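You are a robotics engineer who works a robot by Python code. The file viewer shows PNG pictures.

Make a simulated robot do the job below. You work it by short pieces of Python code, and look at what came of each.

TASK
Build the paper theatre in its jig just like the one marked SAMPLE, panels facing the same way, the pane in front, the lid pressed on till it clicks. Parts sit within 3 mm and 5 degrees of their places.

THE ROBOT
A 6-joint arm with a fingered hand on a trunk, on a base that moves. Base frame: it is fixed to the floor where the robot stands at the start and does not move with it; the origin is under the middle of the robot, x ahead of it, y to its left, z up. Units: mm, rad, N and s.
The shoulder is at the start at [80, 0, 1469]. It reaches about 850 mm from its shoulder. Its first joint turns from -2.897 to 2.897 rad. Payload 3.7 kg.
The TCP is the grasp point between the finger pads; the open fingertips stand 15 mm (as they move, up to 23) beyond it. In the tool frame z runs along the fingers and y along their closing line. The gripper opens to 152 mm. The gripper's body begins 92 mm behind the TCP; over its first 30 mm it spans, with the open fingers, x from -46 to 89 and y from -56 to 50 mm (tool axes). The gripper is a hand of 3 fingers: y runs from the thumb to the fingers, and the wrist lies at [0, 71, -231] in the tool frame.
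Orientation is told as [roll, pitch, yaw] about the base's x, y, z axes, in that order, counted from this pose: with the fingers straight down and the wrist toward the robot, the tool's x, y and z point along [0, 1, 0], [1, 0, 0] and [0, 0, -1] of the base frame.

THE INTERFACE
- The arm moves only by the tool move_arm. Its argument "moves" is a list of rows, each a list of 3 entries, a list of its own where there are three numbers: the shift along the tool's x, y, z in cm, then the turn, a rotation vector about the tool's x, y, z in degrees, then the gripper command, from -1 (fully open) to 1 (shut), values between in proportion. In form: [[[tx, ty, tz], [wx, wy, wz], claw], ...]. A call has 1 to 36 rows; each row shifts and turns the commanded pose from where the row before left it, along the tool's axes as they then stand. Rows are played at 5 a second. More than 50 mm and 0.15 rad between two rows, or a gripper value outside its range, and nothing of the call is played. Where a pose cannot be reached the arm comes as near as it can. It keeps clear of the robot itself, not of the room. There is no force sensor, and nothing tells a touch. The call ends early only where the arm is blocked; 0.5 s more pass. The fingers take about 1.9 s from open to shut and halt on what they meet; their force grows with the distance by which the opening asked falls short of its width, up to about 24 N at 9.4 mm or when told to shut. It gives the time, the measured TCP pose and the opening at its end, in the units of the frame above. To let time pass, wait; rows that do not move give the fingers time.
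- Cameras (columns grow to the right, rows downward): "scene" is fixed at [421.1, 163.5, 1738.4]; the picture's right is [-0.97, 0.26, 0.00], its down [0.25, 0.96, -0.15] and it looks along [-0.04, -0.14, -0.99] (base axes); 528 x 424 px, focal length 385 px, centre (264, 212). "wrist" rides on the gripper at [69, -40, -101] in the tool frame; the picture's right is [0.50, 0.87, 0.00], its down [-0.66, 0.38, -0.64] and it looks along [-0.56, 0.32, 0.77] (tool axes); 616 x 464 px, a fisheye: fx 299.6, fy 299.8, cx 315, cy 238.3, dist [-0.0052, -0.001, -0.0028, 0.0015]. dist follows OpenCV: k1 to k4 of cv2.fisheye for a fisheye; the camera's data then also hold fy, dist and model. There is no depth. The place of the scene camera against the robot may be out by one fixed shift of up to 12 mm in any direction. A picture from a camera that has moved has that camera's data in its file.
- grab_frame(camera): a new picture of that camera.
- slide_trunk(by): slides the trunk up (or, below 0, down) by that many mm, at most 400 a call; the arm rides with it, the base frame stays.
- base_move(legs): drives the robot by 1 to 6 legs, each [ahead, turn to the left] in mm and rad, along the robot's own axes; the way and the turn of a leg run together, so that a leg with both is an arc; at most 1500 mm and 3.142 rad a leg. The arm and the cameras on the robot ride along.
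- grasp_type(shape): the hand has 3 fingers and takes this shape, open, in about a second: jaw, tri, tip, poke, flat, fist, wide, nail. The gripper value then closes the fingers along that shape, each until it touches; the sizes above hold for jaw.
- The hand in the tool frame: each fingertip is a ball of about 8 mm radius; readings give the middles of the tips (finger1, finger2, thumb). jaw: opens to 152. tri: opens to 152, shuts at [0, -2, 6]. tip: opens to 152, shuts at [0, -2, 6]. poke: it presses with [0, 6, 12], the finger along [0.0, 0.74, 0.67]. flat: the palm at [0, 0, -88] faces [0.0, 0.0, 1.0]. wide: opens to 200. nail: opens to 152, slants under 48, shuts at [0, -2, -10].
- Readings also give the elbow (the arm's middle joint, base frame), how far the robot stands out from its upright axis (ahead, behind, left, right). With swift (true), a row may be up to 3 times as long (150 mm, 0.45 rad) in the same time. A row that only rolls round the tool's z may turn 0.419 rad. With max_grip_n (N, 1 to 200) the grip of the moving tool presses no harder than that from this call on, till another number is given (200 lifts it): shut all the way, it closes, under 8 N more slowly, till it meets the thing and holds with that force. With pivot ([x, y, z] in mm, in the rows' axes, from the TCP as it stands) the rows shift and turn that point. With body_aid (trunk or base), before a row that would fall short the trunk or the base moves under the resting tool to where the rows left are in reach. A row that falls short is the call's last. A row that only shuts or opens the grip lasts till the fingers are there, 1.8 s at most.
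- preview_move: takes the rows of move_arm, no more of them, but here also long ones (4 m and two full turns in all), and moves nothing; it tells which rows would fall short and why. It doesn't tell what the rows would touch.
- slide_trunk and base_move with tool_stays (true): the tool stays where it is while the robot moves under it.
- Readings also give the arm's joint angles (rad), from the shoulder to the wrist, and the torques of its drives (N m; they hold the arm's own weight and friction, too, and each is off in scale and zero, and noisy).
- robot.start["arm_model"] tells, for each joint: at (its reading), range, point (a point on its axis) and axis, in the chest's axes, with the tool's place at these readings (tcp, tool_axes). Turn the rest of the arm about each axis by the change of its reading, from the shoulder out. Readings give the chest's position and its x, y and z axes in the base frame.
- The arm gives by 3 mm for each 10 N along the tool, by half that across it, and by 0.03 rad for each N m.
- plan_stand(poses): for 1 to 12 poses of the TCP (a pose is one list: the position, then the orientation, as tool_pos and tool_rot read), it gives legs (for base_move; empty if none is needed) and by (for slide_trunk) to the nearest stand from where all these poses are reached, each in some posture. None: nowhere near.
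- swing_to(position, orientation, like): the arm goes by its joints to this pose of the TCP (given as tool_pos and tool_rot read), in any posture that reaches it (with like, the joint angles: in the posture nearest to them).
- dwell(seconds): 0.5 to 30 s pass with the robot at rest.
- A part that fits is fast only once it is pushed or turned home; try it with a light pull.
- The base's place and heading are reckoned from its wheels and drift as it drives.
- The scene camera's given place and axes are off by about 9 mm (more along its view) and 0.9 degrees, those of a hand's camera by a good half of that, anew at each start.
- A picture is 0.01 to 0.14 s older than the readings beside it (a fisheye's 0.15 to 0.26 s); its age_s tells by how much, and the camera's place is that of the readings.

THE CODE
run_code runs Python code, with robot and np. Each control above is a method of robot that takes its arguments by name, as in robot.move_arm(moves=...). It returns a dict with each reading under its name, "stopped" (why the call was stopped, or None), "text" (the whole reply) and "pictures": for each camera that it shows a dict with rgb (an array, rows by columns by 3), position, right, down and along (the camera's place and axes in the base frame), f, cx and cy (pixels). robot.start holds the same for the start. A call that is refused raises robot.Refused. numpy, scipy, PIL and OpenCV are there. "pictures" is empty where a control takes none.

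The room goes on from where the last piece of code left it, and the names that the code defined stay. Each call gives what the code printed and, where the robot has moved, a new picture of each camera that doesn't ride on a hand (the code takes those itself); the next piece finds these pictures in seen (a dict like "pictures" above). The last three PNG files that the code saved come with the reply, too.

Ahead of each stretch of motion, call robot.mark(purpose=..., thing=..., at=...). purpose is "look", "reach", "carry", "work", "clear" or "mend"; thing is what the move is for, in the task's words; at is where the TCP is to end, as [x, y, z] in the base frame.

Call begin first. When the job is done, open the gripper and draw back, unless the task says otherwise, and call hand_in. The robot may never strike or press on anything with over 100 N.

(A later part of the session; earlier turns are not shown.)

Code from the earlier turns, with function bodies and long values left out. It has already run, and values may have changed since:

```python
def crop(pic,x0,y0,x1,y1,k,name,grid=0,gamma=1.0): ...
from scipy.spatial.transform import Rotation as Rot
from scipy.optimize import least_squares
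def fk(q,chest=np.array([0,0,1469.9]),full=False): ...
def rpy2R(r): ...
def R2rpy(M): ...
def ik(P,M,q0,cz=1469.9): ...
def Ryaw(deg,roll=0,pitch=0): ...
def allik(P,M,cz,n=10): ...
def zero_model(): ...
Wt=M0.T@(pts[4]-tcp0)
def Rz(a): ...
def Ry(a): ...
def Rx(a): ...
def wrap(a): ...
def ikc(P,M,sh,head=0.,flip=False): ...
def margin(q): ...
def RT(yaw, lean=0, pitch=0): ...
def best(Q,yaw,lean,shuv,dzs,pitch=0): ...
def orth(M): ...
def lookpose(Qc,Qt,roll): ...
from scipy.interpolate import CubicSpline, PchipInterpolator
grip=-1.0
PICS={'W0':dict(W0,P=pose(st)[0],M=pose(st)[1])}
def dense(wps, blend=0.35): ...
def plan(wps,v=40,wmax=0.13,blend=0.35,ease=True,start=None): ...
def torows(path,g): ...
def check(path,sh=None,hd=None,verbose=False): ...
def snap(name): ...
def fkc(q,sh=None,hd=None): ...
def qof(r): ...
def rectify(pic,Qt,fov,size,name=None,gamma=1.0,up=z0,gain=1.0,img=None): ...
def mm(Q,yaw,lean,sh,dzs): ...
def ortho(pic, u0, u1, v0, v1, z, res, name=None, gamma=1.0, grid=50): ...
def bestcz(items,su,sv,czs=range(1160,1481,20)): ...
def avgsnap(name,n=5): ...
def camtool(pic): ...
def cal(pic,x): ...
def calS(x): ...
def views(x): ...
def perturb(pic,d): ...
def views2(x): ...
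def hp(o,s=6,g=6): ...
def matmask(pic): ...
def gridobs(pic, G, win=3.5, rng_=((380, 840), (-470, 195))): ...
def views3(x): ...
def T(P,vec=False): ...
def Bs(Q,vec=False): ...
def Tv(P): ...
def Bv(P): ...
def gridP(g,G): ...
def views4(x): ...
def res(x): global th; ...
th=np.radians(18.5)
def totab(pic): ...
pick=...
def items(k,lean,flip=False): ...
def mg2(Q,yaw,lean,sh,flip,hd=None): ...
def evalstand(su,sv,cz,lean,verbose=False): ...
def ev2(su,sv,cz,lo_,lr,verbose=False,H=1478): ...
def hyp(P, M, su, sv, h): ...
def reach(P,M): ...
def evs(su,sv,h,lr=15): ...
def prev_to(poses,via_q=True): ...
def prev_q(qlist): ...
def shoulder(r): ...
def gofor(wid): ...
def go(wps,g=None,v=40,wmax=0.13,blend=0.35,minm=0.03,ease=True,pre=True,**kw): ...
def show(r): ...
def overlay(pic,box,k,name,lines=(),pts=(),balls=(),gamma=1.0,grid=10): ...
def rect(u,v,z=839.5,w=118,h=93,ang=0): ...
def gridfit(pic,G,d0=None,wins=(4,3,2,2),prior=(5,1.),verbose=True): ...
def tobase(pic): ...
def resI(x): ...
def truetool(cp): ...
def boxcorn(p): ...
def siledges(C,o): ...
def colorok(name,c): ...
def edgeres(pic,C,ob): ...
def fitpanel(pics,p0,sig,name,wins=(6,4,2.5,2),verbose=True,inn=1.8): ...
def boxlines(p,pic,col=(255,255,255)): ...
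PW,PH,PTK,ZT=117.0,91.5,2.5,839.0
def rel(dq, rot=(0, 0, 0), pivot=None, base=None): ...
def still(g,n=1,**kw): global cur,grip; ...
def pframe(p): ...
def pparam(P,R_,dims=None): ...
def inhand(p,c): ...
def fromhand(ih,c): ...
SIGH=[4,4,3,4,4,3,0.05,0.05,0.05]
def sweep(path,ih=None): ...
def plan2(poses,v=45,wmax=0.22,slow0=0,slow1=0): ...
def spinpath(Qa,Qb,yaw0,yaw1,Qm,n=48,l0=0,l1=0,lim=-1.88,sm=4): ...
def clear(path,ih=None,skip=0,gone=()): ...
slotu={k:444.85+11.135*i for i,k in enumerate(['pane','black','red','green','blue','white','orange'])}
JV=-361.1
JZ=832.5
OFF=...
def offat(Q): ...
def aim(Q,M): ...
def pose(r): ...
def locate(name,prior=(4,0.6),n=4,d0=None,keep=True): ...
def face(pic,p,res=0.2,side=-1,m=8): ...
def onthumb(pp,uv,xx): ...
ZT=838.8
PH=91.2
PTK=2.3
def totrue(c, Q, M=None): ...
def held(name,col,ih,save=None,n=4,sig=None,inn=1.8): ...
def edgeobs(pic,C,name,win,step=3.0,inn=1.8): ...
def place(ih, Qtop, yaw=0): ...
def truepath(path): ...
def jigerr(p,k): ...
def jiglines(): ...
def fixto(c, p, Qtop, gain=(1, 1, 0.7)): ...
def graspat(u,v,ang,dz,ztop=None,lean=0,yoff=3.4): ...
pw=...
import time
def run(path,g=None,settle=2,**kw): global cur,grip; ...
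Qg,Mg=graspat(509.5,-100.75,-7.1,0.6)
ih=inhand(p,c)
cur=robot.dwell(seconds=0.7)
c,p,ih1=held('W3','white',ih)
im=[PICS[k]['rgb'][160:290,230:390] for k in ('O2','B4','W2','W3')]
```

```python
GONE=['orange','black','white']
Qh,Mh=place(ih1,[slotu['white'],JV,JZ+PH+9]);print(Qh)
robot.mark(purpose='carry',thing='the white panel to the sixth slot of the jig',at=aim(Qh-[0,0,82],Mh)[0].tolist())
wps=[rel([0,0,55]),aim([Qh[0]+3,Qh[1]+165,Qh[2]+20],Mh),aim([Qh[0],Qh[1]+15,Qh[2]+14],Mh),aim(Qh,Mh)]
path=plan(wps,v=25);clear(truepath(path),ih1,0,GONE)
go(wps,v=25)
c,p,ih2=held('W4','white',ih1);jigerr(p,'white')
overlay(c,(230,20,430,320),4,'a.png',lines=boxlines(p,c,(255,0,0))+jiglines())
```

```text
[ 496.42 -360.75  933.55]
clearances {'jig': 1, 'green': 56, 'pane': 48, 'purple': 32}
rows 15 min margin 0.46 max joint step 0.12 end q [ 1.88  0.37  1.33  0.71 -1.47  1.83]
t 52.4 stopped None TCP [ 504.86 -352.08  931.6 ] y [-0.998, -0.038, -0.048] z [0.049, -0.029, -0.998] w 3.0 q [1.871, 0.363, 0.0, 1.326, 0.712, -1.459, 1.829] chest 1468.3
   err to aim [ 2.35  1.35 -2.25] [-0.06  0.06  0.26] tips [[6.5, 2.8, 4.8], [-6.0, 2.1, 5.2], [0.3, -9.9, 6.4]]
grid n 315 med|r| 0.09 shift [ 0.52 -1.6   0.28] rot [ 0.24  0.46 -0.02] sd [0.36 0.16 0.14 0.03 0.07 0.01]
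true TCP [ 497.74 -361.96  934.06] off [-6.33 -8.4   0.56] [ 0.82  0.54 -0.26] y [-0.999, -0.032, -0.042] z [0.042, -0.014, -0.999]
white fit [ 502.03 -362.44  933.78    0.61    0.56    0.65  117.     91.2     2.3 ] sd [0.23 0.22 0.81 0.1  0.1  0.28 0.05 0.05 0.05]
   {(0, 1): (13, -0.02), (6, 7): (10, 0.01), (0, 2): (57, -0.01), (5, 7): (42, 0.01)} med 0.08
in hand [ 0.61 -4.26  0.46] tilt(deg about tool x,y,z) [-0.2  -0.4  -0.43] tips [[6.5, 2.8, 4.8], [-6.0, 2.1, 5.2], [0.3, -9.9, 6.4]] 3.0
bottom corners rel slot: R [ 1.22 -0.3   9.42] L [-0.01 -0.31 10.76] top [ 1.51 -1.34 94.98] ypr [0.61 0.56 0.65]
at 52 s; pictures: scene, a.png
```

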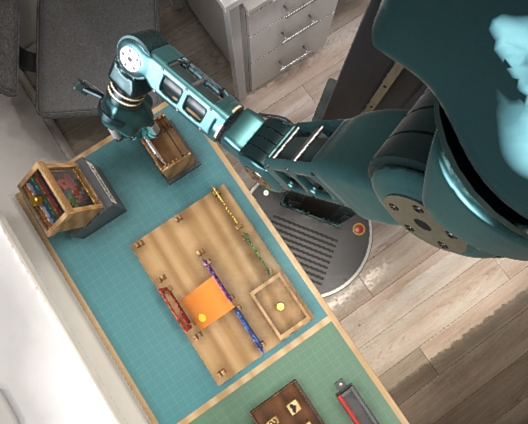

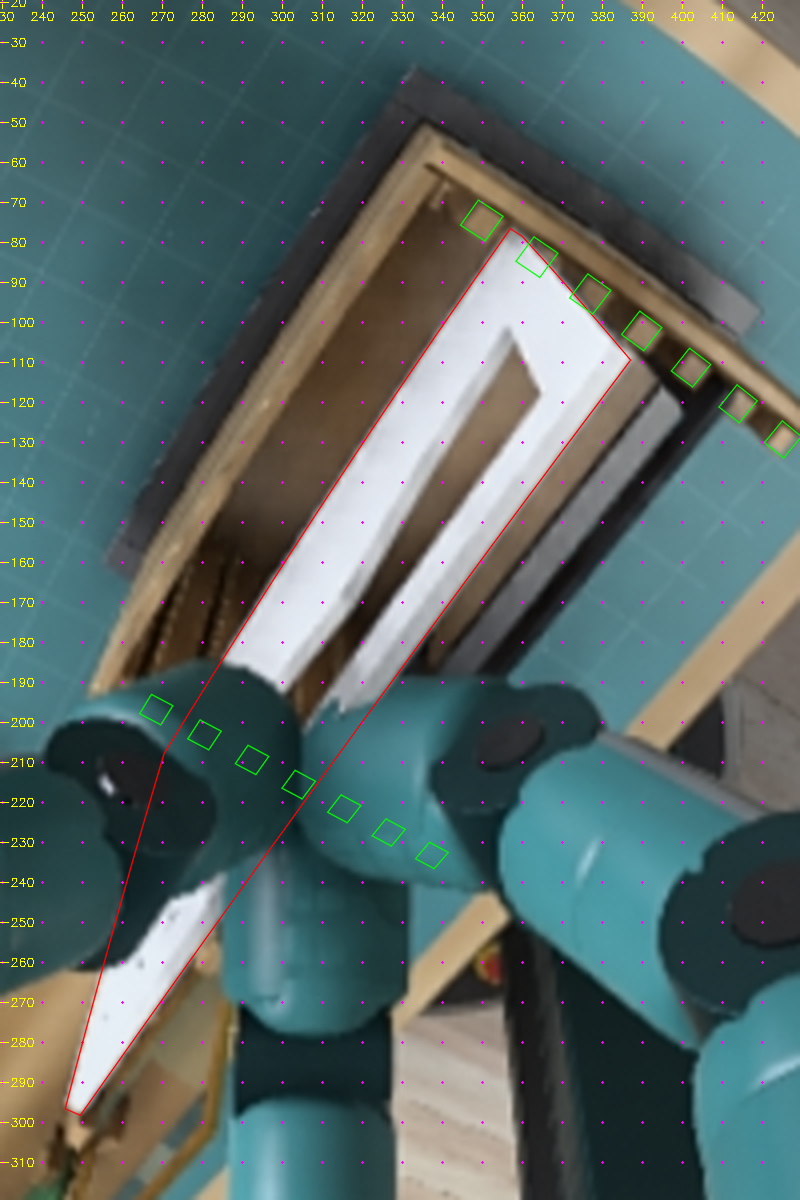

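```python
A=fixto(c,p,[slotu['white'],JV,JZ+PH+4]);B=(A[0]-[0,0,22],A[1])
go([A,B],v=6)
c,p,ih3=held('W5','white',ih2);jigerr(p,'white')
```

```text
rows 6 min margin 0.54 max joint step 0.02 end q [ 1.88  0.36  1.23  0.73 -1.38  1.76]
t 54.1 stopped None TCP [ 502.59 -351.63  905.3 ] y [-0.998, -0.028, -0.057] z [0.058, -0.035, -0.998] w 3.0 q [1.878, 0.358, 0.0, 1.232, 0.73, -1.375, 1.759] chest 1468.3
   err to aim [ 0.02  0.85 -0.07] [0.05 0.2  0.09] tips [[6.5, 2.8, 4.8], [-6.0, 2.1, 5.2], [0.3, -9.9, 6.4]]
grid n 295 med|r| 0.09 shift [-0.22 -0.57  0.82] rot [-0.14 -0.29  0.03] sd [0.31 0.15 0.13 0.03 0.06 0.01]
true TCP [ 495.37 -361.04  906.55] off [-6.02 -8.91  0.7 ] [ 0.58  0.08 -0.21] y [-0.998, -0.024, -0.057] z [0.057, -0.023, -0.998]
white fit [ 499.6  -361.61  906.21    0.06   -0.22    0.28  117.     91.2     2.3 ] sd [0.22 0.23 0.81 0.11 0.1  0.3  0.05 0.05 0.05]
   {(0, 1): (13, -0.02), (6, 7): (10, 0.01), (0, 2): (57, -0.02), (5, 7): (42, -0.01)} med 0.08
in hand [ 0.65 -4.19  0.6 ] tilt(deg about tool x,y,z) [-0.06 -0.13  0.07] tips [[6.5, 2.8, 4.8], [-6.0, 2.1, 5.2], [0.3, -9.9, 6.4]] 3.0
bottom corners rel slot: R [ -0.51  -0.06 -17.77] L [ -0.63  -0.07 -17.21] top [-0.93 -0.51 67.41] ypr [ 0.06 -0.22  0.28]
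at 54 s; pictures: scene
```

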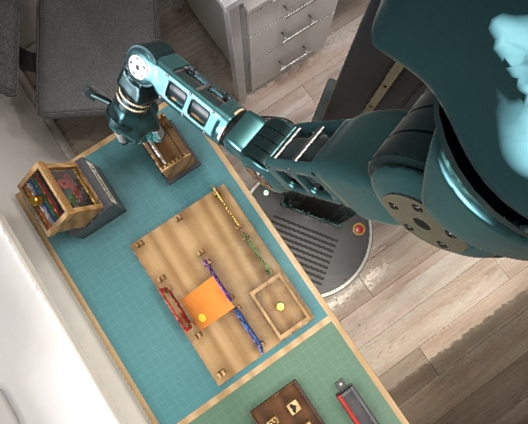

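```python
def seat(c,p,k,ztop,wid=18):
    go([rel([slotu[k]-p[0],JV-p[1],ztop-p[2]])],v=16,settle=0)
    robot.mark(purpose='clear',thing='the %s panel'%k if k!='pane' else 'the pane',at=rel([0,0,40])[0].tolist())
    still(gofor(wid),2)
seat(c,p,'white',849)
c=locate('W6');p,obs=fitpanel([c],[slotu['white'],JV,838.2,0,0,0,PW,PH,PTK],[2,2,4,1,1,0.2,.05,.05,.05],'white')
overlay(c,(230,20,480,320),4,'a.png',lines=boxlines(p,c,(255,0,0))+jiglines())
```

```text
rows 5 min margin 0.48 max joint step 0.08 end q [ 1.88  0.41  0.93  0.78 -1.19  1.58]
t 55.4 stopped None TCP [ 503.92 -351.13  847.1 ] y [-0.998, -0.028, -0.057] z [0.058, -0.035, -0.998] w 3.0 q [1.874, 0.407, 0.0, 0.93, 0.78, -1.189, 1.581] chest 1468.3
   err to aim [ 1.6   0.5  -1.54] [-0.15  0.04  0.02] tips [[6.5, 2.8, 4.8], [-6.0, 2.1, 5.2], [0.3, -9.9, 6.4]]
t 56.8 stopped None TCP [ 503.76 -350.97  847.  ] y [-0.998, -0.028, -0.057] z [0.058, -0.035, -0.998] w 18.2 q [1.876, 0.407, 0.0, 0.93, 0.78, -1.189, 1.58] chest 1468.3
   tips [[14.0, 8.3, 5.9], [-13.9, 7.3, 6.7], [-0.3, -16.8, 6.0]]
grid n 231 med|r| 0.07 shift [-0.97  0.65 -0.16] rot [-0.05 -0.2  -0.04] sd [0.24 0.11 0.09 0.03 0.06 0.02]
true TCP [ 496.43 -359.57  848.8 ] off [-6.97 -7.53 -0.42] [ 0.55 -0.04 -0.26] y [-0.998, -0.024, -0.058] z [0.058, -0.024, -0.998]
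white fit [ 500.37 -360.43  838.68    0.01    0.48    0.01  117.     91.2     2.3 ] sd [0.33 0.31 1.27 0.1  0.58 0.2  0.05 0.05 0.05]
   {(0, 1): (3, 0.14), (6, 7): (14, 0.07), (0, 2): (74, -0.0)} med 0.09
at 57 s; pictures: scene, a.png
```

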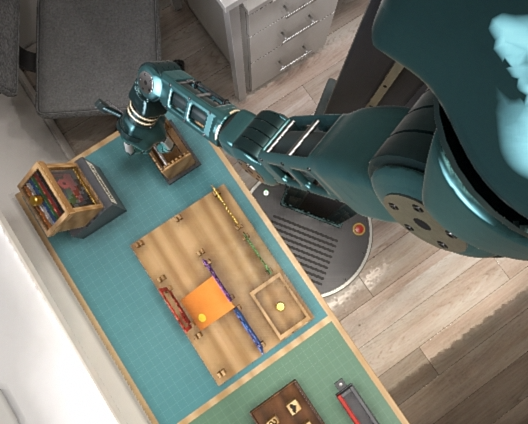

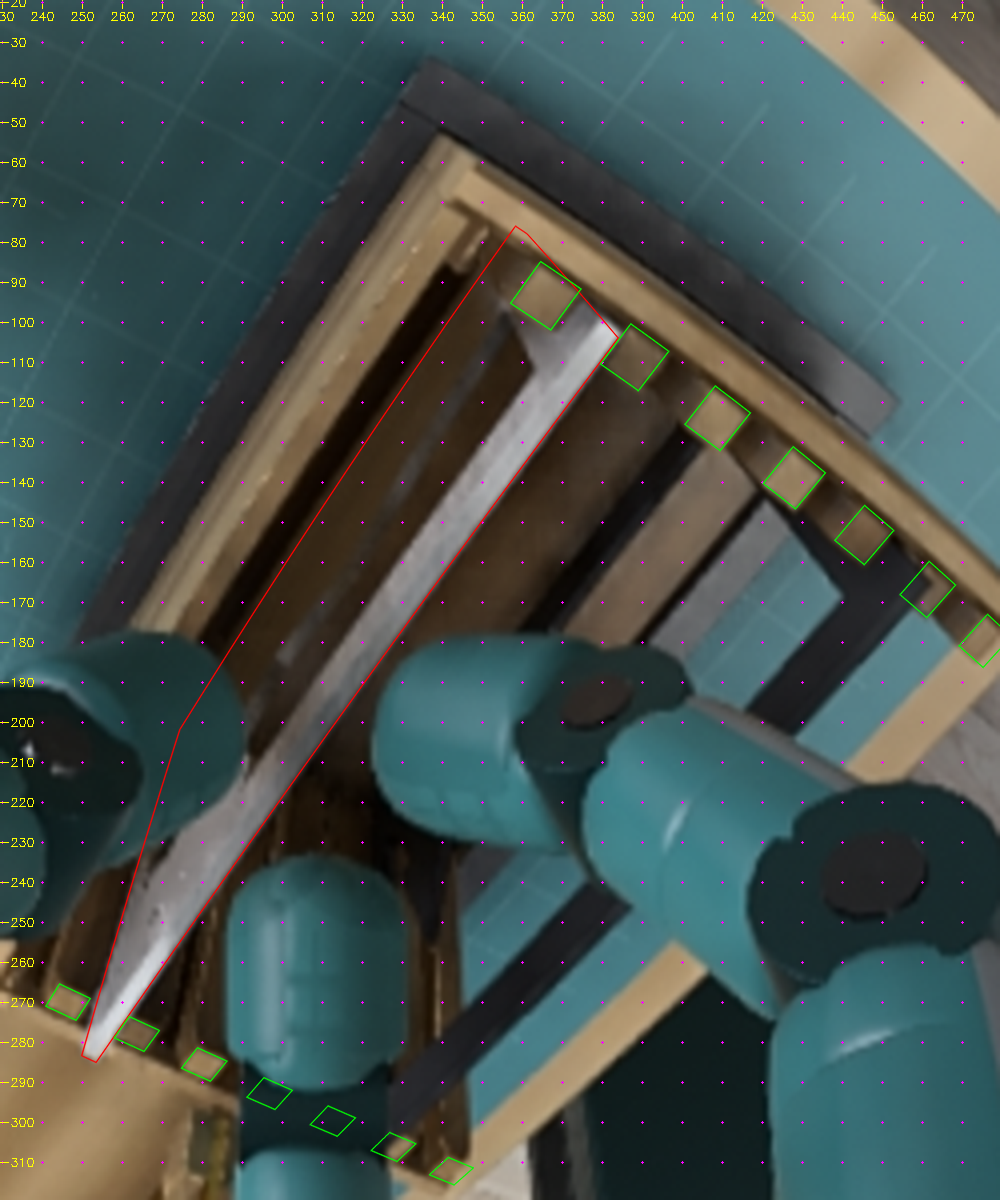

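```python
Qg,Mg=graspat(*pick['green'],0,0.3)
robot.mark(purpose='reach',thing='the green panel',at=aim(Qg,Mg)[0].tolist())
wps=[rel([0,0,35]),aim(Qg+[5,-70,45],Mg),aim(Qg+[0,0,24],Mg)]
if go(wps,gofor(32),v=35):
    c=locate('G1')
    pg,obs=fitpanel([c],[*pick['green'],ZT,0,0,0,PW,PH,PTK],[3,3,0.3,2,1.5,0.2,.05,.05,.05],'green',wins=(5,3,2))
    overlay(c,(0,0,616,464),2,'a.png',lines=boxlines(pg,c),grid=0)
```

```text
rows 13 min margin 0.48 max joint step 0.20 end q [ 1.22 -0.61  2.03  0.5  -0.88  2.3 ]
t 59.9 stopped None TCP [437.81  -0.08 859.4 ] y [-1.0, -0.003, -0.004] z [0.004, -0.018, -1.0] w 32.9 q [1.203, -0.618, 0.0, 2.012, 0.496, -0.845, 2.304] chest 1468.3
   err to aim [-0.4   0.13 -3.41] [-0.42 -0.28 -0.12] tips [[20.9, 11.4, 6.5], [-21.4, 11.8, 6.1], [0.1, -23.4, 5.6]]
grid n 36 med|r| 0.05 shift [-0.88  1.36  1.77] rot [-0.29  0.11  0.28] sd [1.46 1.06 1.54 0.29 0.33 0.11]
true TCP [432.12  -5.43 862.19] off [-6.11 -5.02  1.79] [ 0.33  0.06 -0.02] y [-1.0, -0.004, -0.003] z [0.003, -0.011, -1.0]
green fit [437.49  -7.56 838.87  -0.05  -0.17  -0.03 117.    91.2    2.31] sd [0.09 0.22 0.29 0.09 0.08 0.19 0.05 0.05 0.05]
   {(0, 1): (11, -0.09), (6, 7): (15, -0.16), (0, 2): (70, -0.02), (5, 7): (46, -0.02)} med 0.11
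at 60 s; pictures: scene, a.png
```

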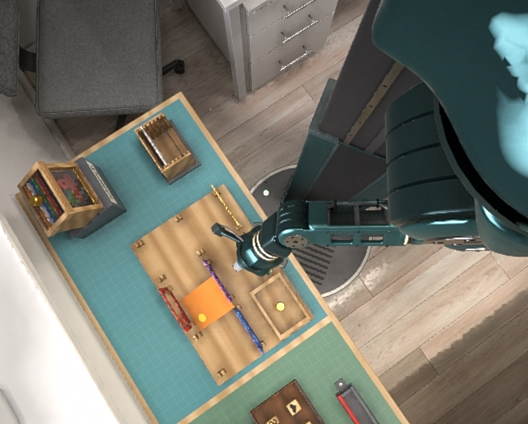

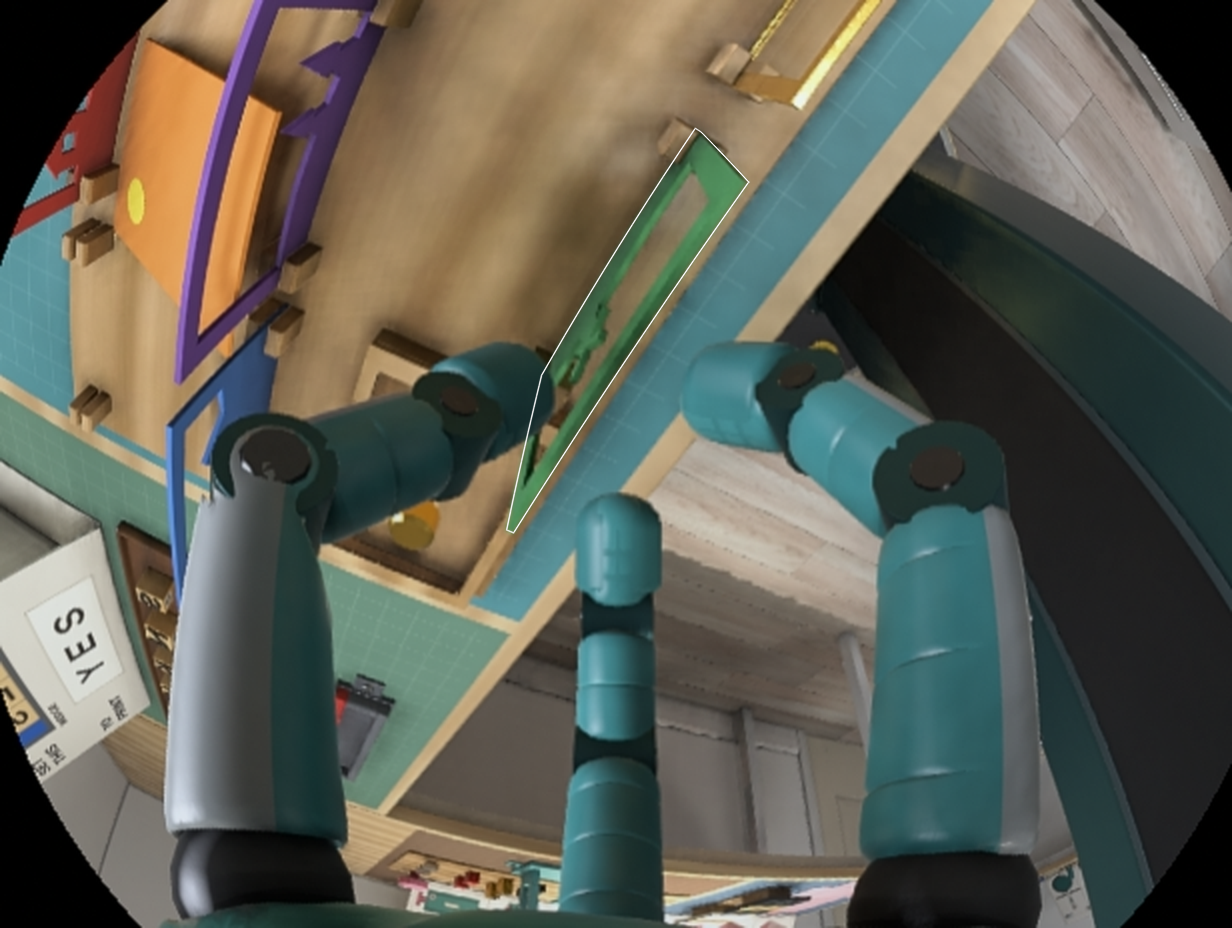

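```python
def grasp(c,pp,k,name,dz=0.5,lean=0,force=12,inn=1.8):
    Qg,Mg=graspat(pp[0],pp[1],pp[3],dz,pp[2],lean)
    go([totrue(c,Qg,Mg)],v=10,settle=0)
    still(1.0,7,max_grip_n=force)
    c=locate(name);p,obs=fitpanel([c],pp,SIGH,k,inn=inn);ih=inhand(p,c);print('in hand',ih[0],ih[1].round(3).tolist())
    overlay(c,(230,50,420,320),3,'a.png',lines=boxlines(p,c),gamma=0.8)
    return c,p,ih
pg,obs=fitpanel([c],pg,[3,3,1.2,2,1.5,0.3,.05,.05,.05],'green',wins=(3,2))
c,p,ih=grasp(c,pg,'green','G2')
```

```text
green fit [437.62  -7.56 839.35  -0.03  -0.13  -0.08 117.    91.2    2.31] sd [0.21 0.24 0.79 0.1  0.1  0.26 0.05 0.05 0.05]
   {(0, 1): (11, 0.01), (6, 7): (15, -0.03), (0, 2): (70, -0.01), (5, 7): (46, -0.02)} med 0.11
rows 4 min margin 0.54 max joint step 0.03 end q [ 1.23 -0.58  1.92  0.54 -0.81  2.24]
t 61.2 stopped None TCP [439.17  -1.38 837.7 ] y [-1.0, 0.003, 0.001] z [-0.001, -0.006, -1.0] w 32.9 q [1.227, -0.581, 0.0, 1.911, 0.539, -0.805, 2.246] chest 1468.3
   err to aim [-1.16  1.16 -0.36] [-0.02  0.12 -0.14] tips [[20.9, 11.4, 6.5], [-21.4, 11.8, 6.1], [0.1, -23.4, 5.6]]
t 63.7 stopped None TCP [439.01  -1.22 837.7 ] y [-1.0, 0.003, 0.001] z [-0.001, -0.006, -1.0] w 1.9 q [1.225, -0.581, 0.0, 1.911, 0.539, -0.805, 2.246] chest 1468.3
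   tips [[5.7, 3.1, 4.8], [-6.4, 3.1, 4.7], [-0.8, -10.6, 5.7]]
grid n 17 med|r| 0.06 shift [-0.72  1.21 -1.05] rot [ 0.17 -0.2   0.1 ] sd [1.99 1.72 1.59 0.27 0.44 0.21]
true TCP [434.18  -6.18 837.55] off [-6.16 -3.78  0.36] [ 0.58 -0.18 -0.01] y [-1.0, 0.006, -0.005] z [0.005, 0.004, -1.0]
green fit [438.42  -7.91 840.14   0.16   0.74   0.74 117.    91.2    2.31] sd [0.27 0.2  0.84 0.14 0.11 0.36 0.05 0.05 0.05]
   {(0, 1): (14, -0.01), (6, 7): (11, -0.01), (0, 2): (63, -0.01), (5, 7): (37, 0.03)} med 0.17
in hand [ 1.69 -4.27 -2.57] [[-0.009, -1.0, 0.009], [-1.0, 0.009, -0.019], [0.018, -0.009, -1.0]]
at 64 s; pictures: scene, a.png
```

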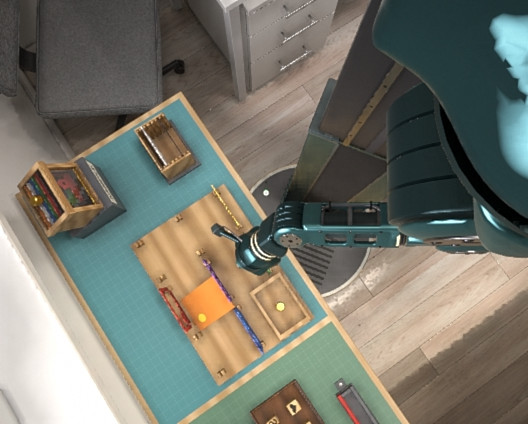

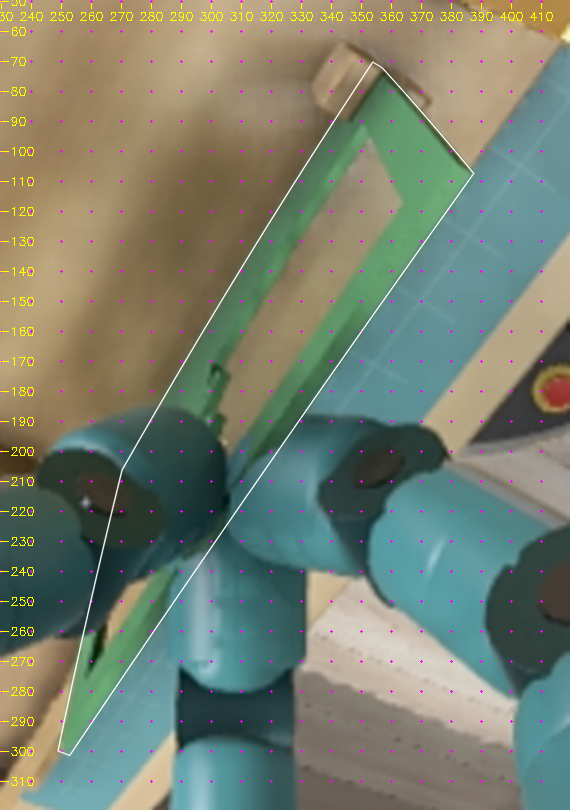

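```python
Qh,Mh=place(ih,[slotu['green'],JV,JZ+PH+10])
robot.mark(purpose='carry',thing='the green panel to the fourth slot of the jig',at=aim(Qh-[0,0,80],Mh)[0].tolist())
go([rel([0,0,30])],v=10,settle=3)
c,p,ih1=held('G3','green',ih,'a.png')
```

```text
rows 5 min margin 0.52 max joint step 0.03 end q [ 1.23 -0.61  2.04  0.5  -0.89  2.31]
t 65.8 stopped None TCP [440.59  -2.17 867.4 ] y [-1.0, 0.003, 0.001] z [-0.001, -0.006, -1.0] w 2.0 q [1.234, -0.607, 0.0, 2.039, 0.501, -0.897, 2.304] chest 1468.3
   err to aim [0.26 0.23 0.21] [0.   0.19 0.18] tips [[5.7, 3.1, 4.8], [-6.2, 4.0, 6.2], [-0.8, -10.6, 5.7]]
grid n 30 med|r| 0.06 shift [ 0.62  1.89 -0.08] rot [ 0.02  0.03 -0.11] sd [1.42 1.23 1.09 0.19 0.3  0.15]
true TCP [435.35  -6.13 868.6 ] off [-5.21 -3.1   1.56] [ 0.39  0.07 -0.17] y [-1.0, 0.007, 0.0] z [-0.0, 0.002, -1.0]
green fit [439.85  -7.95 871.57  -0.     1.93   0.73 117.    91.2    2.3 ] sd [0.28 0.24 0.86 0.11 0.11 0.3  0.05 0.05 0.05]
   {(0, 1): (14, 0.01), (6, 7): (11, 0.07), (0, 2): (61, -0.02), (5, 7): (44, -0.0)} med 0.13
in hand [ 1.78 -4.51 -2.97] tilt(deg about tool x,y,z) [-0.86 -0.1   0.11] tips [[5.7, 3.1, 4.8], [-6.2, 4.0, 6.2], [-0.8, -10.6, 5.7]] 2.0
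at 66 s; pictures: scene, a.png
```

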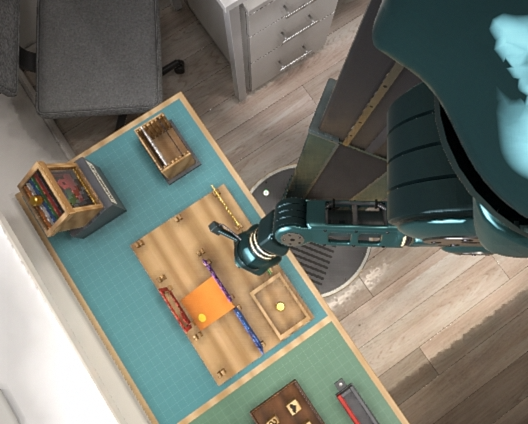

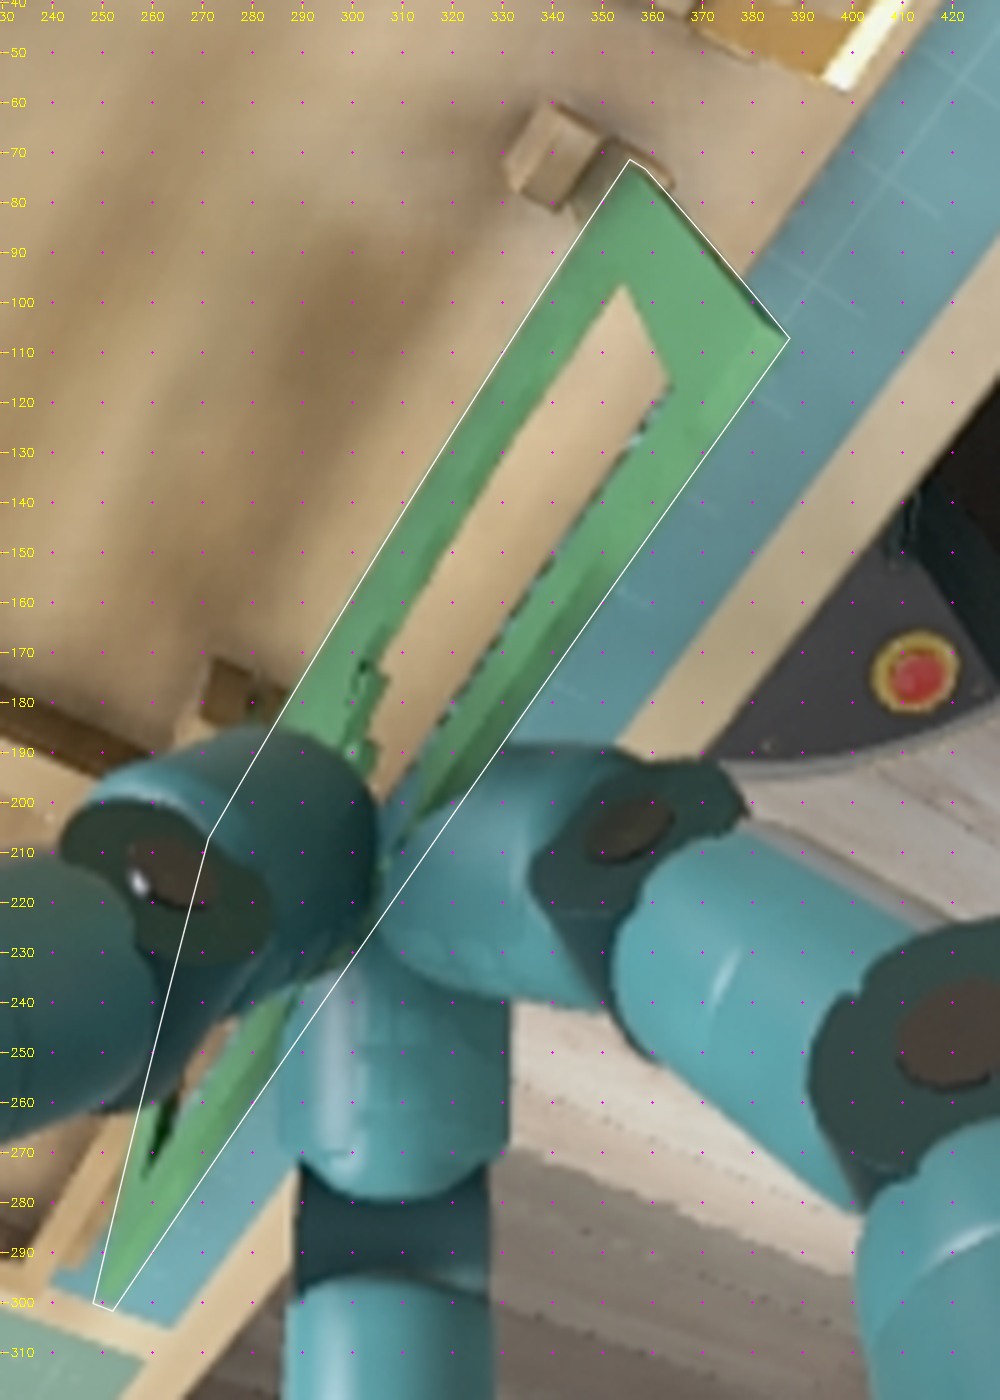

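```python
GONE=['orange','black','white','green']
Qh,Mh=place(ih1,[slotu['green'],JV,JZ+PH+10])
wps=[aim([468,-15,915],Mh),aim([Qh[0]+4,Qh[1]+200,Qh[2]+22],Mh),aim([Qh[0],Qh[1]+15,Qh[2]+16],Mh),aim(Qh,Mh)]
path=plan(wps,v=28);cl=clear(truepath(path),ih1,0,GONE)
if cl.get('pane',60)>12 and go(wps,v=28):
    c,p,ih2=held('G4','green',ih1);jigerr(p,'green')
    overlay(c,(230,20,430,320),3,'a.png',lines=boxlines(p,c)+jiglines())
```

```text
clearances {'jig': 2, 'pane': 16}
rows 16 min margin 0.37 max joint step 0.14 end q [ 1.92  0.34  1.37  0.7  -1.48  1.84]
t 69.9 stopped None TCP [ 481.6  -349.75  929.8 ] y [-1.0, 0.004, -0.029] z [0.029, -0.022, -0.999] w 2.4 q [1.911, 0.332, 0.0, 1.374, 0.693, -1.48, 1.845] chest 1468.3
   err to aim [ 1.49  1.36 -0.42] [ 0.    0.51 -0.1 ] tips [[5.7, 3.1, 4.8], [-6.2, 4.0, 6.2], [-0.8, -10.6, 5.7]]
grid n 299 med|r| 0.12 shift [-1.21  1.45  1.38] rot [-0.08 -0.19  0.09] sd [0.37 0.17 0.14 0.03 0.07 0.02]
true TCP [ 474.62 -357.63  931.62] off [-7.22 -7.03  1.58] [ 0.6   0.09 -0.15] y [-1.0, 0.006, -0.028] z [0.028, -0.012, -1.0]
green fit [ 478.84 -359.17  934.44    0.06   -0.3    -0.78  117.     91.2     2.3 ] sd [0.22 0.25 0.76 0.11 0.1  0.28 0.05 0.05 0.05]
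   {(0, 1): (11, 0.03), (6, 7): (11, -0.0), (0, 2): (59, -0.01), (5, 7): (44, -0.02)} med 0.08
in hand [ 1.55 -4.31 -2.69] tilt(deg about tool x,y,z) [ 0.6   0.7  -0.06] tips [[5.7, 3.1, 4.8], [-6.2, 4.0, 6.2], [-0.8, -10.6, 5.7]] 2.4
bottom corners rel slot: R [ 1.13  0.69 11.55] L [1.01 0.68 9.96] top [ 0.59  1.93 95.64] ypr [ 0.06 -0.3  -0.78]
at 70 s; pictures: scene, a.png
```

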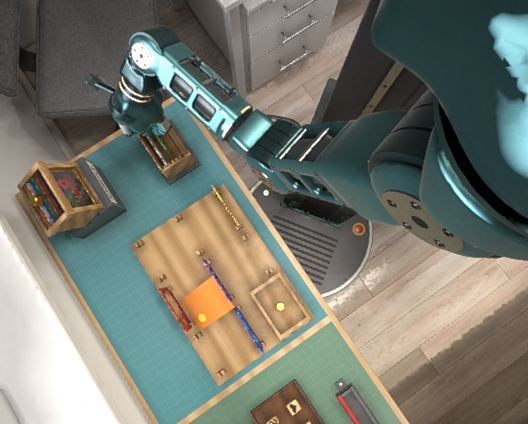

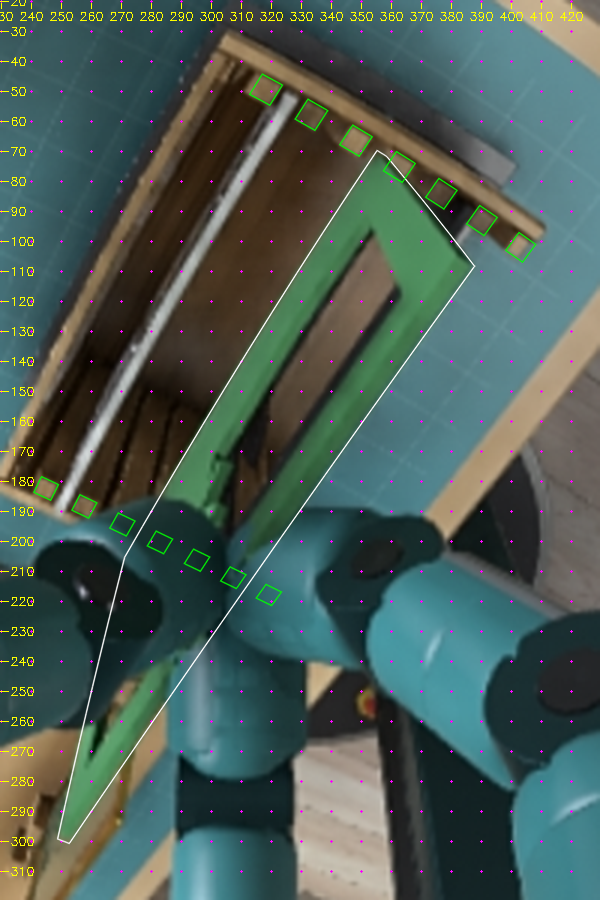

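```python
def enter(c,p,k,ih,name,depth=18,inn=1.8):
    A=fixto(c,p,[slotu[k],JV,JZ+PH+4]);B=(A[0]-[0,0,depth+4],A[1])
    go([A,B],v=6)
    c,p,ih2=held(name,k,ih,inn=inn);jigerr(p,k)
    ok=np.abs(ih2[0]-ih[0]).max()<2 and np.degrees(Rot.from_matrix(ih2[1]@ih[1].T).magnitude())<1.8 and abs(p[0]-slotu[k])<2 and abs(p[1]-JV)<2.5
    print('entry ok' if ok else 'ENTRY DOUBTFUL');return c,p,ih2,ok
c,p,ih3,ok=enter(c,p,'green',ih2,'G5')
if ok:
    seat(c,p,'green',852,15)
    c=locate('G6');p,obs=fitpanel([c],[slotu['green'],JV,838.4,0,0,0,PW,PH,PTK],[2,2,4,1,1,0.2,.05,.05,.05],'green')
    overlay(c,(200,10,480,320),3,'a.png',lines=boxlines(p,c)+jiglines(),gamma=0.8)
```

```text
rows 6 min margin 0.52 max joint step 0.03 end q [ 1.91  0.35  1.23  0.7  -1.4   1.78]
t 72.0 stopped None TCP [ 481.72 -350.95  902.7 ] y [-1.0, 0.002, -0.027] z [0.027, -0.012, -1.0] w 2.7 q [1.913, 0.353, 0.0, 1.239, 0.703, -1.403, 1.777] chest 1468.3
   err to aim [0.48 1.18 1.37] [ 0.05 -0.14  0.16] tips [[5.7, 3.1, 4.8], [-6.2, 4.0, 6.2], [-0.8, -10.6, 5.7]]
grid n 284 med|r| 0.09 shift [-0.86 -0.54  0.23] rot [ 0.04 -0.07  0.06] sd [0.32 0.15 0.12 0.03 0.06 0.02]
true TCP [ 474.05 -360.08  903.72] off [-7.31 -8.51  0.86] [ 0.66  0.08 -0.15] y [-1.0, 0.007, -0.026] z [0.026, 0.0, -1.0]
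green fit [ 478.07 -360.75  905.25    0.03   -0.35    0.09  117.     91.2     2.3 ] sd [0.23 0.27 0.8  0.12 0.1  0.33 0.05 0.05 0.05]
   {(0, 1): (13, 0.0), (6, 7): (11, 0.07), (0, 2): (58, -0.03), (5, 7): (43, 0.0)} med 0.15
in hand [ 0.64 -4.07 -1.42] tilt(deg about tool x,y,z) [ 0.16 -0.18  0.  ] tips [[5.7, 3.1, 4.8], [-6.2, 4.0, 6.2], [-0.8, -10.6, 5.7]] 2.7
bottom corners rel slot: R [  0.4    0.5  -18.55] L [  0.34   0.5  -18.36] top [-0.18  0.35 66.45] ypr [ 0.03 -0.35  0.09]
entry ok
rows 5 min margin 0.51 max joint step 0.08 end q [ 1.91  0.4   0.96  0.74 -1.23  1.62]
t 73.5 stopped None TCP [ 482.04 -350.63  849.  ] y [-1.0, 0.002, -0.027] z [0.027, -0.011, -1.0] w 2.7 q [1.909, 0.4, 0.0, 0.949, 0.744, -1.22, 1.616] chest 1468.3
   err to aim [ 0.5   1.28 -0.62] [0.02 0.03 0.13] tips [[5.7, 3.1, 4.8], [-6.2, 4.0, 6.2], [-0.8, -10.6, 5.7]]
t 74.8 stopped None TCP [ 482.13 -350.35  849.2 ] y [-1.0, 0.002, -0.027] z [0.027, -0.011, -1.0] w 17.0 q [1.909, 0.4, 0.0, 0.953, 0.745, -1.222, 1.616] chest 1468.3
   tips [[14.0, 7.8, 5.3], [-14.1, 7.8, 6.3], [0.1, -16.1, 5.9]]
grid n 225 med|r| 0.07 shift [-0.57 -0.16  0.95] rot [-0.02 -0.04  0.04] sd [0.24 0.1  0.09 0.03 0.06 0.02]
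true TCP [ 475.63 -359.3   848.9 ] off [-7.34 -8.15  0.73] [ 0.56  0.05 -0.17] y [-1.0, 0.006, -0.027] z [0.027, -0.0, -1.0]
green fit [ 478.21 -360.43  838.24    0.03   -0.22    0.    117.     91.2     2.3 ] sd [0.27 0.35 0.96 0.11 0.24 0.2  0.05 0.05 0.05]
   {(0, 1): (3, 0.13), (6, 7): (10, 0.04), (0, 2): (72, 0.02), (5, 7): (4, -0.06)} med 0.17
at 75 s; pictures: scene, a.png
```

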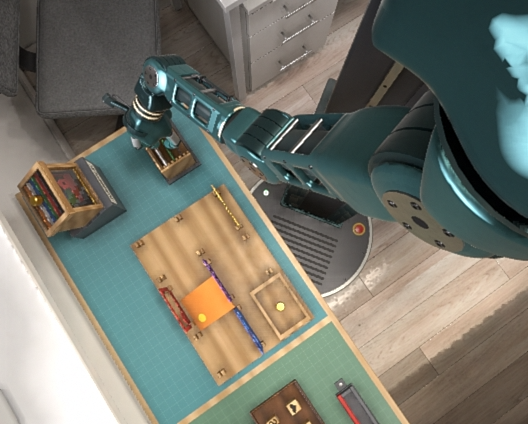

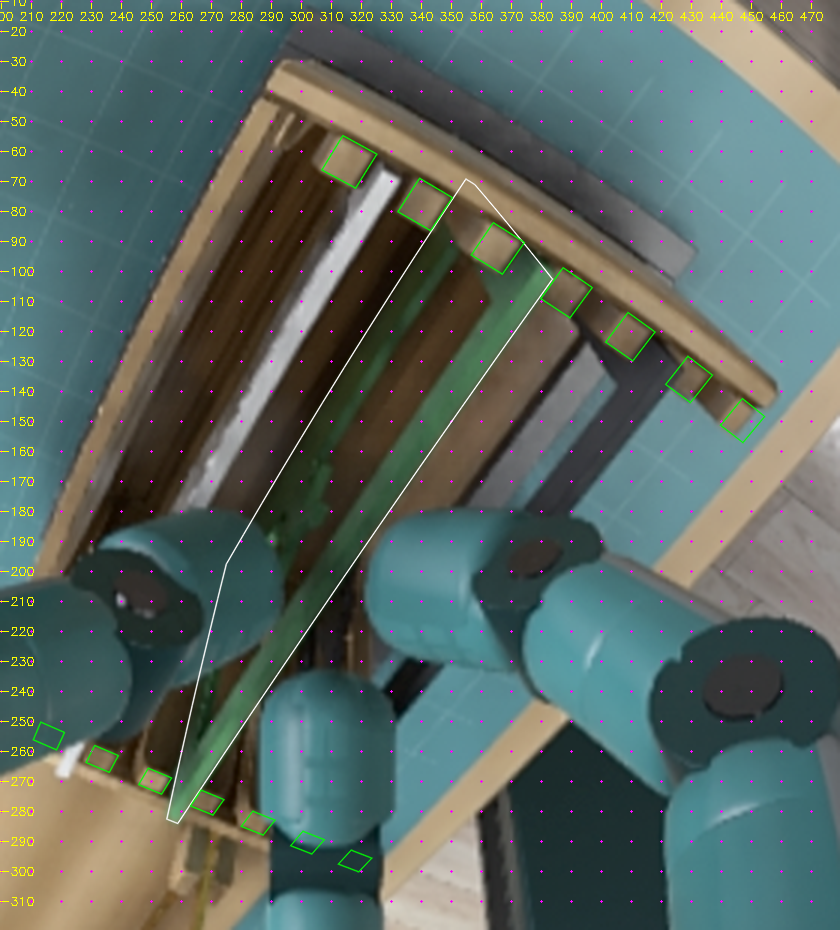

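```python
LEAN=12
def Mred(yaw): return Rz(np.radians(yaw-180))@RT(180,-LEAN)
ihr=(Mred(180).T@Bv([3.4,0,0]),Mred(180).T@Rz(th))
def spline_path(keys,n=40):
    K=np.array(keys,float);d=np.r_[0,np.cumsum(np.maximum(np.linalg.norm(np.diff(K[:,:3],axis=0),axis=1),np.abs(np.diff(K[:,3]))*3.5))]
    return PchipInterpolator(d,K)(np.linspace(0,d[-1],n))
keys=[(666,-6,876,180),(666,-85,880,186),(660,-130,880,215),(645,-165,880,250),(615,-192,882,285),(580,-215,897,318),(535,-232,942,345),(480,-315,950,358),(471,-361,946,360)]
K=spline_path(keys)
pth=[aim(k[:3],Mred(k[3])) for k in K]
check(pth[::3],verbose=True)
def clear(path,ih=None,skip=0,gone=()):
    boxes={'sample':([652,-440,700],[830,-287,975]),'sign':([685,310,700],[900,700,1000]),'jig':([435,-427,700],[522,-295,839]),'orangeLow':([552,-22,700],[610,76,812]),'orangeLow2':([610,-22,700],[660,76,780]),'holders':([425,-205,700],[685,195,770]),'knob':([450,120,700],[474,143,788])}
    for k in list(pick)+['purple']:
        u,v=pick.get(k,(552,-6))
        if k not in gone: boxes[k]=([u-3,v-59,700],[u+3,v+59,840])
    out={};D=[]
    for A,B in zip(path[skip:-1],path[skip+1:]):
        for t in (0,0.5,1): D.append((A[0]+(B[0]-A[0])*t,A[1]@Rot.from_rotvec(Rot.from_matrix(A[1].T@B[1]).as_rotvec()*t).as_matrix()))
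    L=[[x_,y_,14] for x_,y_ in((22,13),(-22,13),(0,-28))]+[[60,35,-45],[-60,35,-45],[0,-70,-48],[89,-56,-85],[89,-56,-125],[46,50,-92],[-46,50,-92],[-46,-56,-92],[0,130,-190],[0,20,-190]]
    if ih is not None: L+=[ih[0]+ih[1]@[0,a*PW/2,-b*PH] for a in np.linspace(-1,1,9) for b in(0,0.5,1)]
    pts=np.concatenate([T(P+np.array(L)@M.T) for P,M in D])
    for k,(a,b) in boxes.items():
        d=np.linalg.norm(np.maximum(0,np.maximum(np.array(a)-pts,pts-np.array(b))),axis=1).min()
        if d<50: out[k]=round(float(d))
    print('clearances',out);return out
clear(truepath(pth),ihr,0,GONE+['red'])
print(check([aim([471,-361,z],Mred(360)) for z in (946,934,890,850)],verbose=True))
```

```text
[671.  -0. 876.] [ 0.92  0.06  1.54  0.42 -1.    2.78] 0.23
[671. -65. 879.] [ 1.1   0.15  1.44  0.56 -1.11  2.51] 0.49
[ 670. -101.  880.] [ 1.2   0.26  1.28  0.67 -1.25  2.22] 0.76
[ 665. -124.  880.] [ 1.25  0.4   1.07  0.72 -1.45  1.87] 0.56
[ 659. -143.  880.] [ 1.26  0.52  0.86  0.69 -1.58  1.58] 0.41
[ 651. -158.  880.] [ 1.26  0.64  0.63  0.6  -1.68  1.28] 0.18
[ 638. -172.  880.] [ 1.26  0.74  0.44  0.46 -1.74  0.99] -0.01
[ 621. -185.  882.] [ 1.25  0.73  0.45  0.29 -1.84  0.74] 0.0
[ 605. -197.  886.] [ 1.23  0.65  0.64  0.1  -2.    0.48] 0.0
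[ 585. -209.  897.] [ 1.23  0.53  0.9  -0.12 -2.15  0.15] -0.14
[ 558. -218.  928.] [ 1.23  0.39  1.27 -0.42 -2.28 -0.32] -0.27
[ 526. -239.  945.] [ 1.29  0.3   1.48 -0.62 -2.24 -0.71] -0.23
[ 491. -295.  949.] [ 1.45  0.31  1.48 -0.71 -2.07 -0.98] -0.06
[ 478. -353.  945.] [ 1.56  0.41  1.3  -0.72 -1.91 -1.05] 0.1
rows 13 min margin -0.27 max joint step 0.47 end q [ 1.56  0.41  1.3  -0.72 -1.91 -1.05]
clearances {'jig': 13, 'orangeLow2': 9, 'holders': 14}
[ 478. -353.  945.] [ 1.56  0.41  1.3  -0.72 -1.91 -1.05] 0.1
[ 478. -353.  933.] [ 1.56  0.41  1.25 -0.71 -1.87 -1.02] 0.13
[ 478. -353.  889.] [ 1.56  0.43  1.05 -0.68 -1.73 -0.9 ] 0.27
[ 478. -353.  850.] [ 1.56  0.49  0.78 -0.67 -1.58 -0.78] 0.33
rows 3 min margin 0.10 max joint step 0.26 end q [ 1.56  0.49  0.78 -0.67 -1.58 -0.78]
(np.float64(0.09994876754107973), np.float64(0.26194842276485075))
at 75 s; pictures: none, as the robot has not moved
```

```python
def ikc_soft(P,M,sh,hd):
    Wp=P+M@Wt-sh;d=np.linalg.norm(Wp);dm=596.
    q=ikc(P-(Wp*(1-dm/d) if d>dm else 0),M,sh,hd);return q,d
def boxes_now(gone,extra=None):
    b={'sample':([652,-440,700],[830,-287,975]),'sign':([685,310,700],[900,700,1000]),'jig':([435,-427,700],[522,-295,839]),'holders':([425,-205,700],[685,195,770]),'knob':([450,120,700],[474,143,788])}
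    if 'orangeLow' not in gone: b.update(orangeLow=([552,-22,700],[610,76,812]),orangeLow2=([610,-22,700],[660,76,780]))
    for k in list(pick)+['purple']:
        u,v=pick.get(k,(552,-6))
        if k not in gone: b[k]=([u-3,v-59,700],[u+3,v+59,840])
    return b
def optpath(keys,Mfun,ih,gone,nk=11,ns=41,want={'sample':35,'sign':40},dflt=16,wt=0.25,lim=-1.9,ends=True):
    K0=spline_path(keys,nk);ss=np.linspace(0,1,ns);sk=np.linspace(0,1,nk);sh,hd=shoulder(cur)
    Bm=CubicSpline(sk,np.eye(nk))(ss);B=boxes_now(gone)
    L=[[22,13,14],[-22,13,14],[0,-28,14],[60,35,-45],[-60,35,-45],[0,-70,-48],[89,-56,-85],[-46,50,-92]]
    if ih is not None: L+=[ih[0]+ih[1]@[0,a*PW/2,-b*PH] for a in np.linspace(-1,1,5) for b in(0.5,1)]
    L=np.array(L);o,_=offat(K0[nk//2,:3])
    def build(x):
        X=np.c_[K0,np.zeros((nk,2))];X[1:-1]+=x.reshape(-1,6);Y=Bm@X
        return X,Y,[(y[:3],Rot.from_rotvec(np.radians(Bv([y[4],y[5],0]))).as_matrix()@Mfun(y[3])) for y in Y]
    def f(x):
        X,Y,ps=build(x);r=[(np.diff(X,2,axis=0)*[.04,.04,.05,.12,.15,.15]).ravel(),(np.diff(X,axis=0)*[.012,.012,.012,.03,.02,.02]).ravel(),(Y[:,4:]*wt*0.3).ravel()]
        pen=[];pts=[]
        for Q,M in ps:
            q,d=ikc_soft(Bs(Q-o),M,sh,hd)
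            pen+=[max(0,d-590)*1.0,max(0,lim-q[4])*120,max(0,-0.3-q[1])*50,max(0,abs(q[5])-2.9)*60];pts.append(Q+Tv(L@M.T))
        pts=np.array(pts)
        for k,(a,b) in B.items():
            e=np.maximum(np.array(a)-pts,pts-np.array(b));d=np.linalg.norm(np.maximum(e,0),axis=2)+np.minimum(e.max(2),0)
            r.append(np.maximum(0,want.get(k,dflt)-d.min(1))*0.8)
        return np.concatenate(r+[pen])
    so=least_squares(f,np.zeros((nk-2)*6),max_nfev=40,diff_step=None,x_scale=5.0)
    X,Y,ps=build(so.x);print('cost',round(so.cost,1));print(X.round(0))
    return [aim(Q,M) for Q,M in ps]
t0=time.time()
keys=[(666,-6,878,180),(666,-85,880,186),(660,-130,880,215),(640,-165,880,250),(615,-195,885,285),(595,-230,915,318),(560,-270,945,345),(500,-330,950,358),(471,-361,946,360)]
pth=optpath(keys,Mred,ihr,GONE+['red'],dflt=14);print(time.time()-t0)
check(pth[::3]+[pth[-1]],verbose=True);clear(truepath(pth),ihr,0,GONE+['red'])
```

```text
cost 24.0
[[ 666.   -6.  878.  180.    0.    0.]
 [ 668.  -50.  889.  197.    1.   -1.]
 [ 662.  -89.  892.  215.    1.   -0.]
 [ 658. -122.  893.  235.    1.   -0.]
 [ 651. -150.  892.  255.   -1.   -1.]
 [ 643. -176.  893.  276.   -4.   -2.]
 [ 641. -209.  891.  297.  -10.   -4.]
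 [ 617. -253.  894.  320.  -16.   -1.]
 [ 587. -298.  904.  348.  -11.   -1.]
 [ 536. -331.  939.  363.   -5.   -2.]
 [ 471. -361.  946.  360.    0.    0.]]
42.87356901168823
[671.  -0. 878.] [ 0.92  0.06  1.55  0.42 -1.    2.78] 0.22
[674. -33. 887.] [ 1.04  0.15  1.47  0.6  -1.17  2.45] 0.55
[670. -64. 890.] [ 1.13  0.25  1.34  0.7  -1.35  2.16] 0.65
[666. -92. 892.] [ 1.18  0.36  1.18  0.72 -1.52  1.9 ] 0.49
[ 663. -116.  893.] [ 1.21  0.47  1.    0.7  -1.65  1.65] 0.36
[ 658. -137.  892.] [ 1.22  0.57  0.82  0.62 -1.74  1.38] 0.26
[ 651. -156.  893.] [ 1.21  0.62  0.74  0.49 -1.83  1.13] 0.18
[ 648. -177.  892.] [ 1.19  0.63  0.74  0.32 -1.89  0.88] 0.12
[ 646. -203.  891.] [ 1.15  0.63  0.73  0.1  -1.89  0.65] 0.12
[ 630. -234.  893.] [ 1.14  0.62  0.73 -0.17 -1.9   0.41] 0.1
[ 609. -269.  896.] [ 1.17  0.59  0.76 -0.43 -1.9   0.03] 0.1
[ 582. -299.  911.] [ 1.25  0.48  1.02 -0.64 -1.9  -0.47] 0.11
[ 542. -323.  938.] [ 1.38  0.38  1.3  -0.71 -1.89 -0.88] 0.12
[ 495. -345.  950.] [ 1.52  0.38  1.36 -0.72 -1.9  -1.06] 0.11
[ 478. -353.  945.] [ 1.56  0.41  1.3  -0.72 -1.91 -1.05] 0.1
rows 14 min margin 0.10 max joint step 0.50 end q [ 1.56  0.41  1.3  -0.72 -1.91 -1.05]
clearances {'sample': 33, 'jig': 9, 'orangeLow': 27, 'orangeLow2': 11, 'holders': 16}
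at 75 s; pictures: none, as the robot has not moved
```

```python
Qg,Mg=graspat(*pick['red'],0,0.5,None,-LEAN);Qg=Qg+[0,-1,0]
robot.mark(purpose='reach',thing='the red panel',at=aim(Qg,Mg)[0].tolist())
wps=[rel([0,0,35]),aim([590,-170,895],RT(180,-7)),aim(Qg+[-5,-40,45],Mg),aim(Qg+[0,0,25],Mg)]
path=plan(wps,v=38);clear(truepath(path),None,1,GONE)
if go(wps,gofor(32),v=38):
    c=locate('R1')
    pr,obs=fitpanel([c],[*pick['red'],ZT,0,0,0,PW,PH,PTK],[3,3,0.5,2,1.5,0.2,.05,.05,.05],'red',wins=(5,3,2))
    overlay(c,(0,0,616,464),2,'a.png',lines=boxlines(pr,c),grid=0)
```

```text
clearances {'sample': 15, 'jig': 13, 'red': 15}
rows 13 min margin 0.25 max joint step 0.17 end q [ 0.92  0.06  1.49  0.44 -0.96  2.75]
t 78.0 stopped None TCP [669.13  -0.81 862.4 ] y [-1.0, -0.008, -0.001] z [-0.001, 0.194, -0.981] w 34.3 q [0.913, 0.058, 0.0, 1.492, 0.433, -0.949, 2.751] chest 1468.3
   err to aim [-1.68  0.59 -1.46] [-0.28 -0.07  0.21] tips [[20.9, 11.8, 5.6], [-21.0, 12.0, 6.9], [0.5, -25.1, 6.3]]
grid n 121 med|r| 0.10 shift [2.76 1.47 1.54] rot [-0.1   0.05  0.06] sd [0.51 0.21 0.45 0.08 0.11 0.05]
true TCP [666.84  -5.52 864.88] off [-1.97 -4.29  1.87] [ 0.44  0.04 -0.2 ] y [-1.0, -0.004, 0.001] z [-0.002, 0.203, -0.979]
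red fit [670.3   -7.13 838.9   -0.05   0.12   0.01 117.    91.2    2.3 ] sd [0.14 0.21 0.44 0.09 0.09 0.17 0.05 0.05 0.05]
   {(0, 1): (16, 0.03), (6, 7): (28, -0.14), (0, 2): (65, 0.0), (5, 7): (41, -0.05)} med 0.09
at 78 s; pictures: scene, a.png
```

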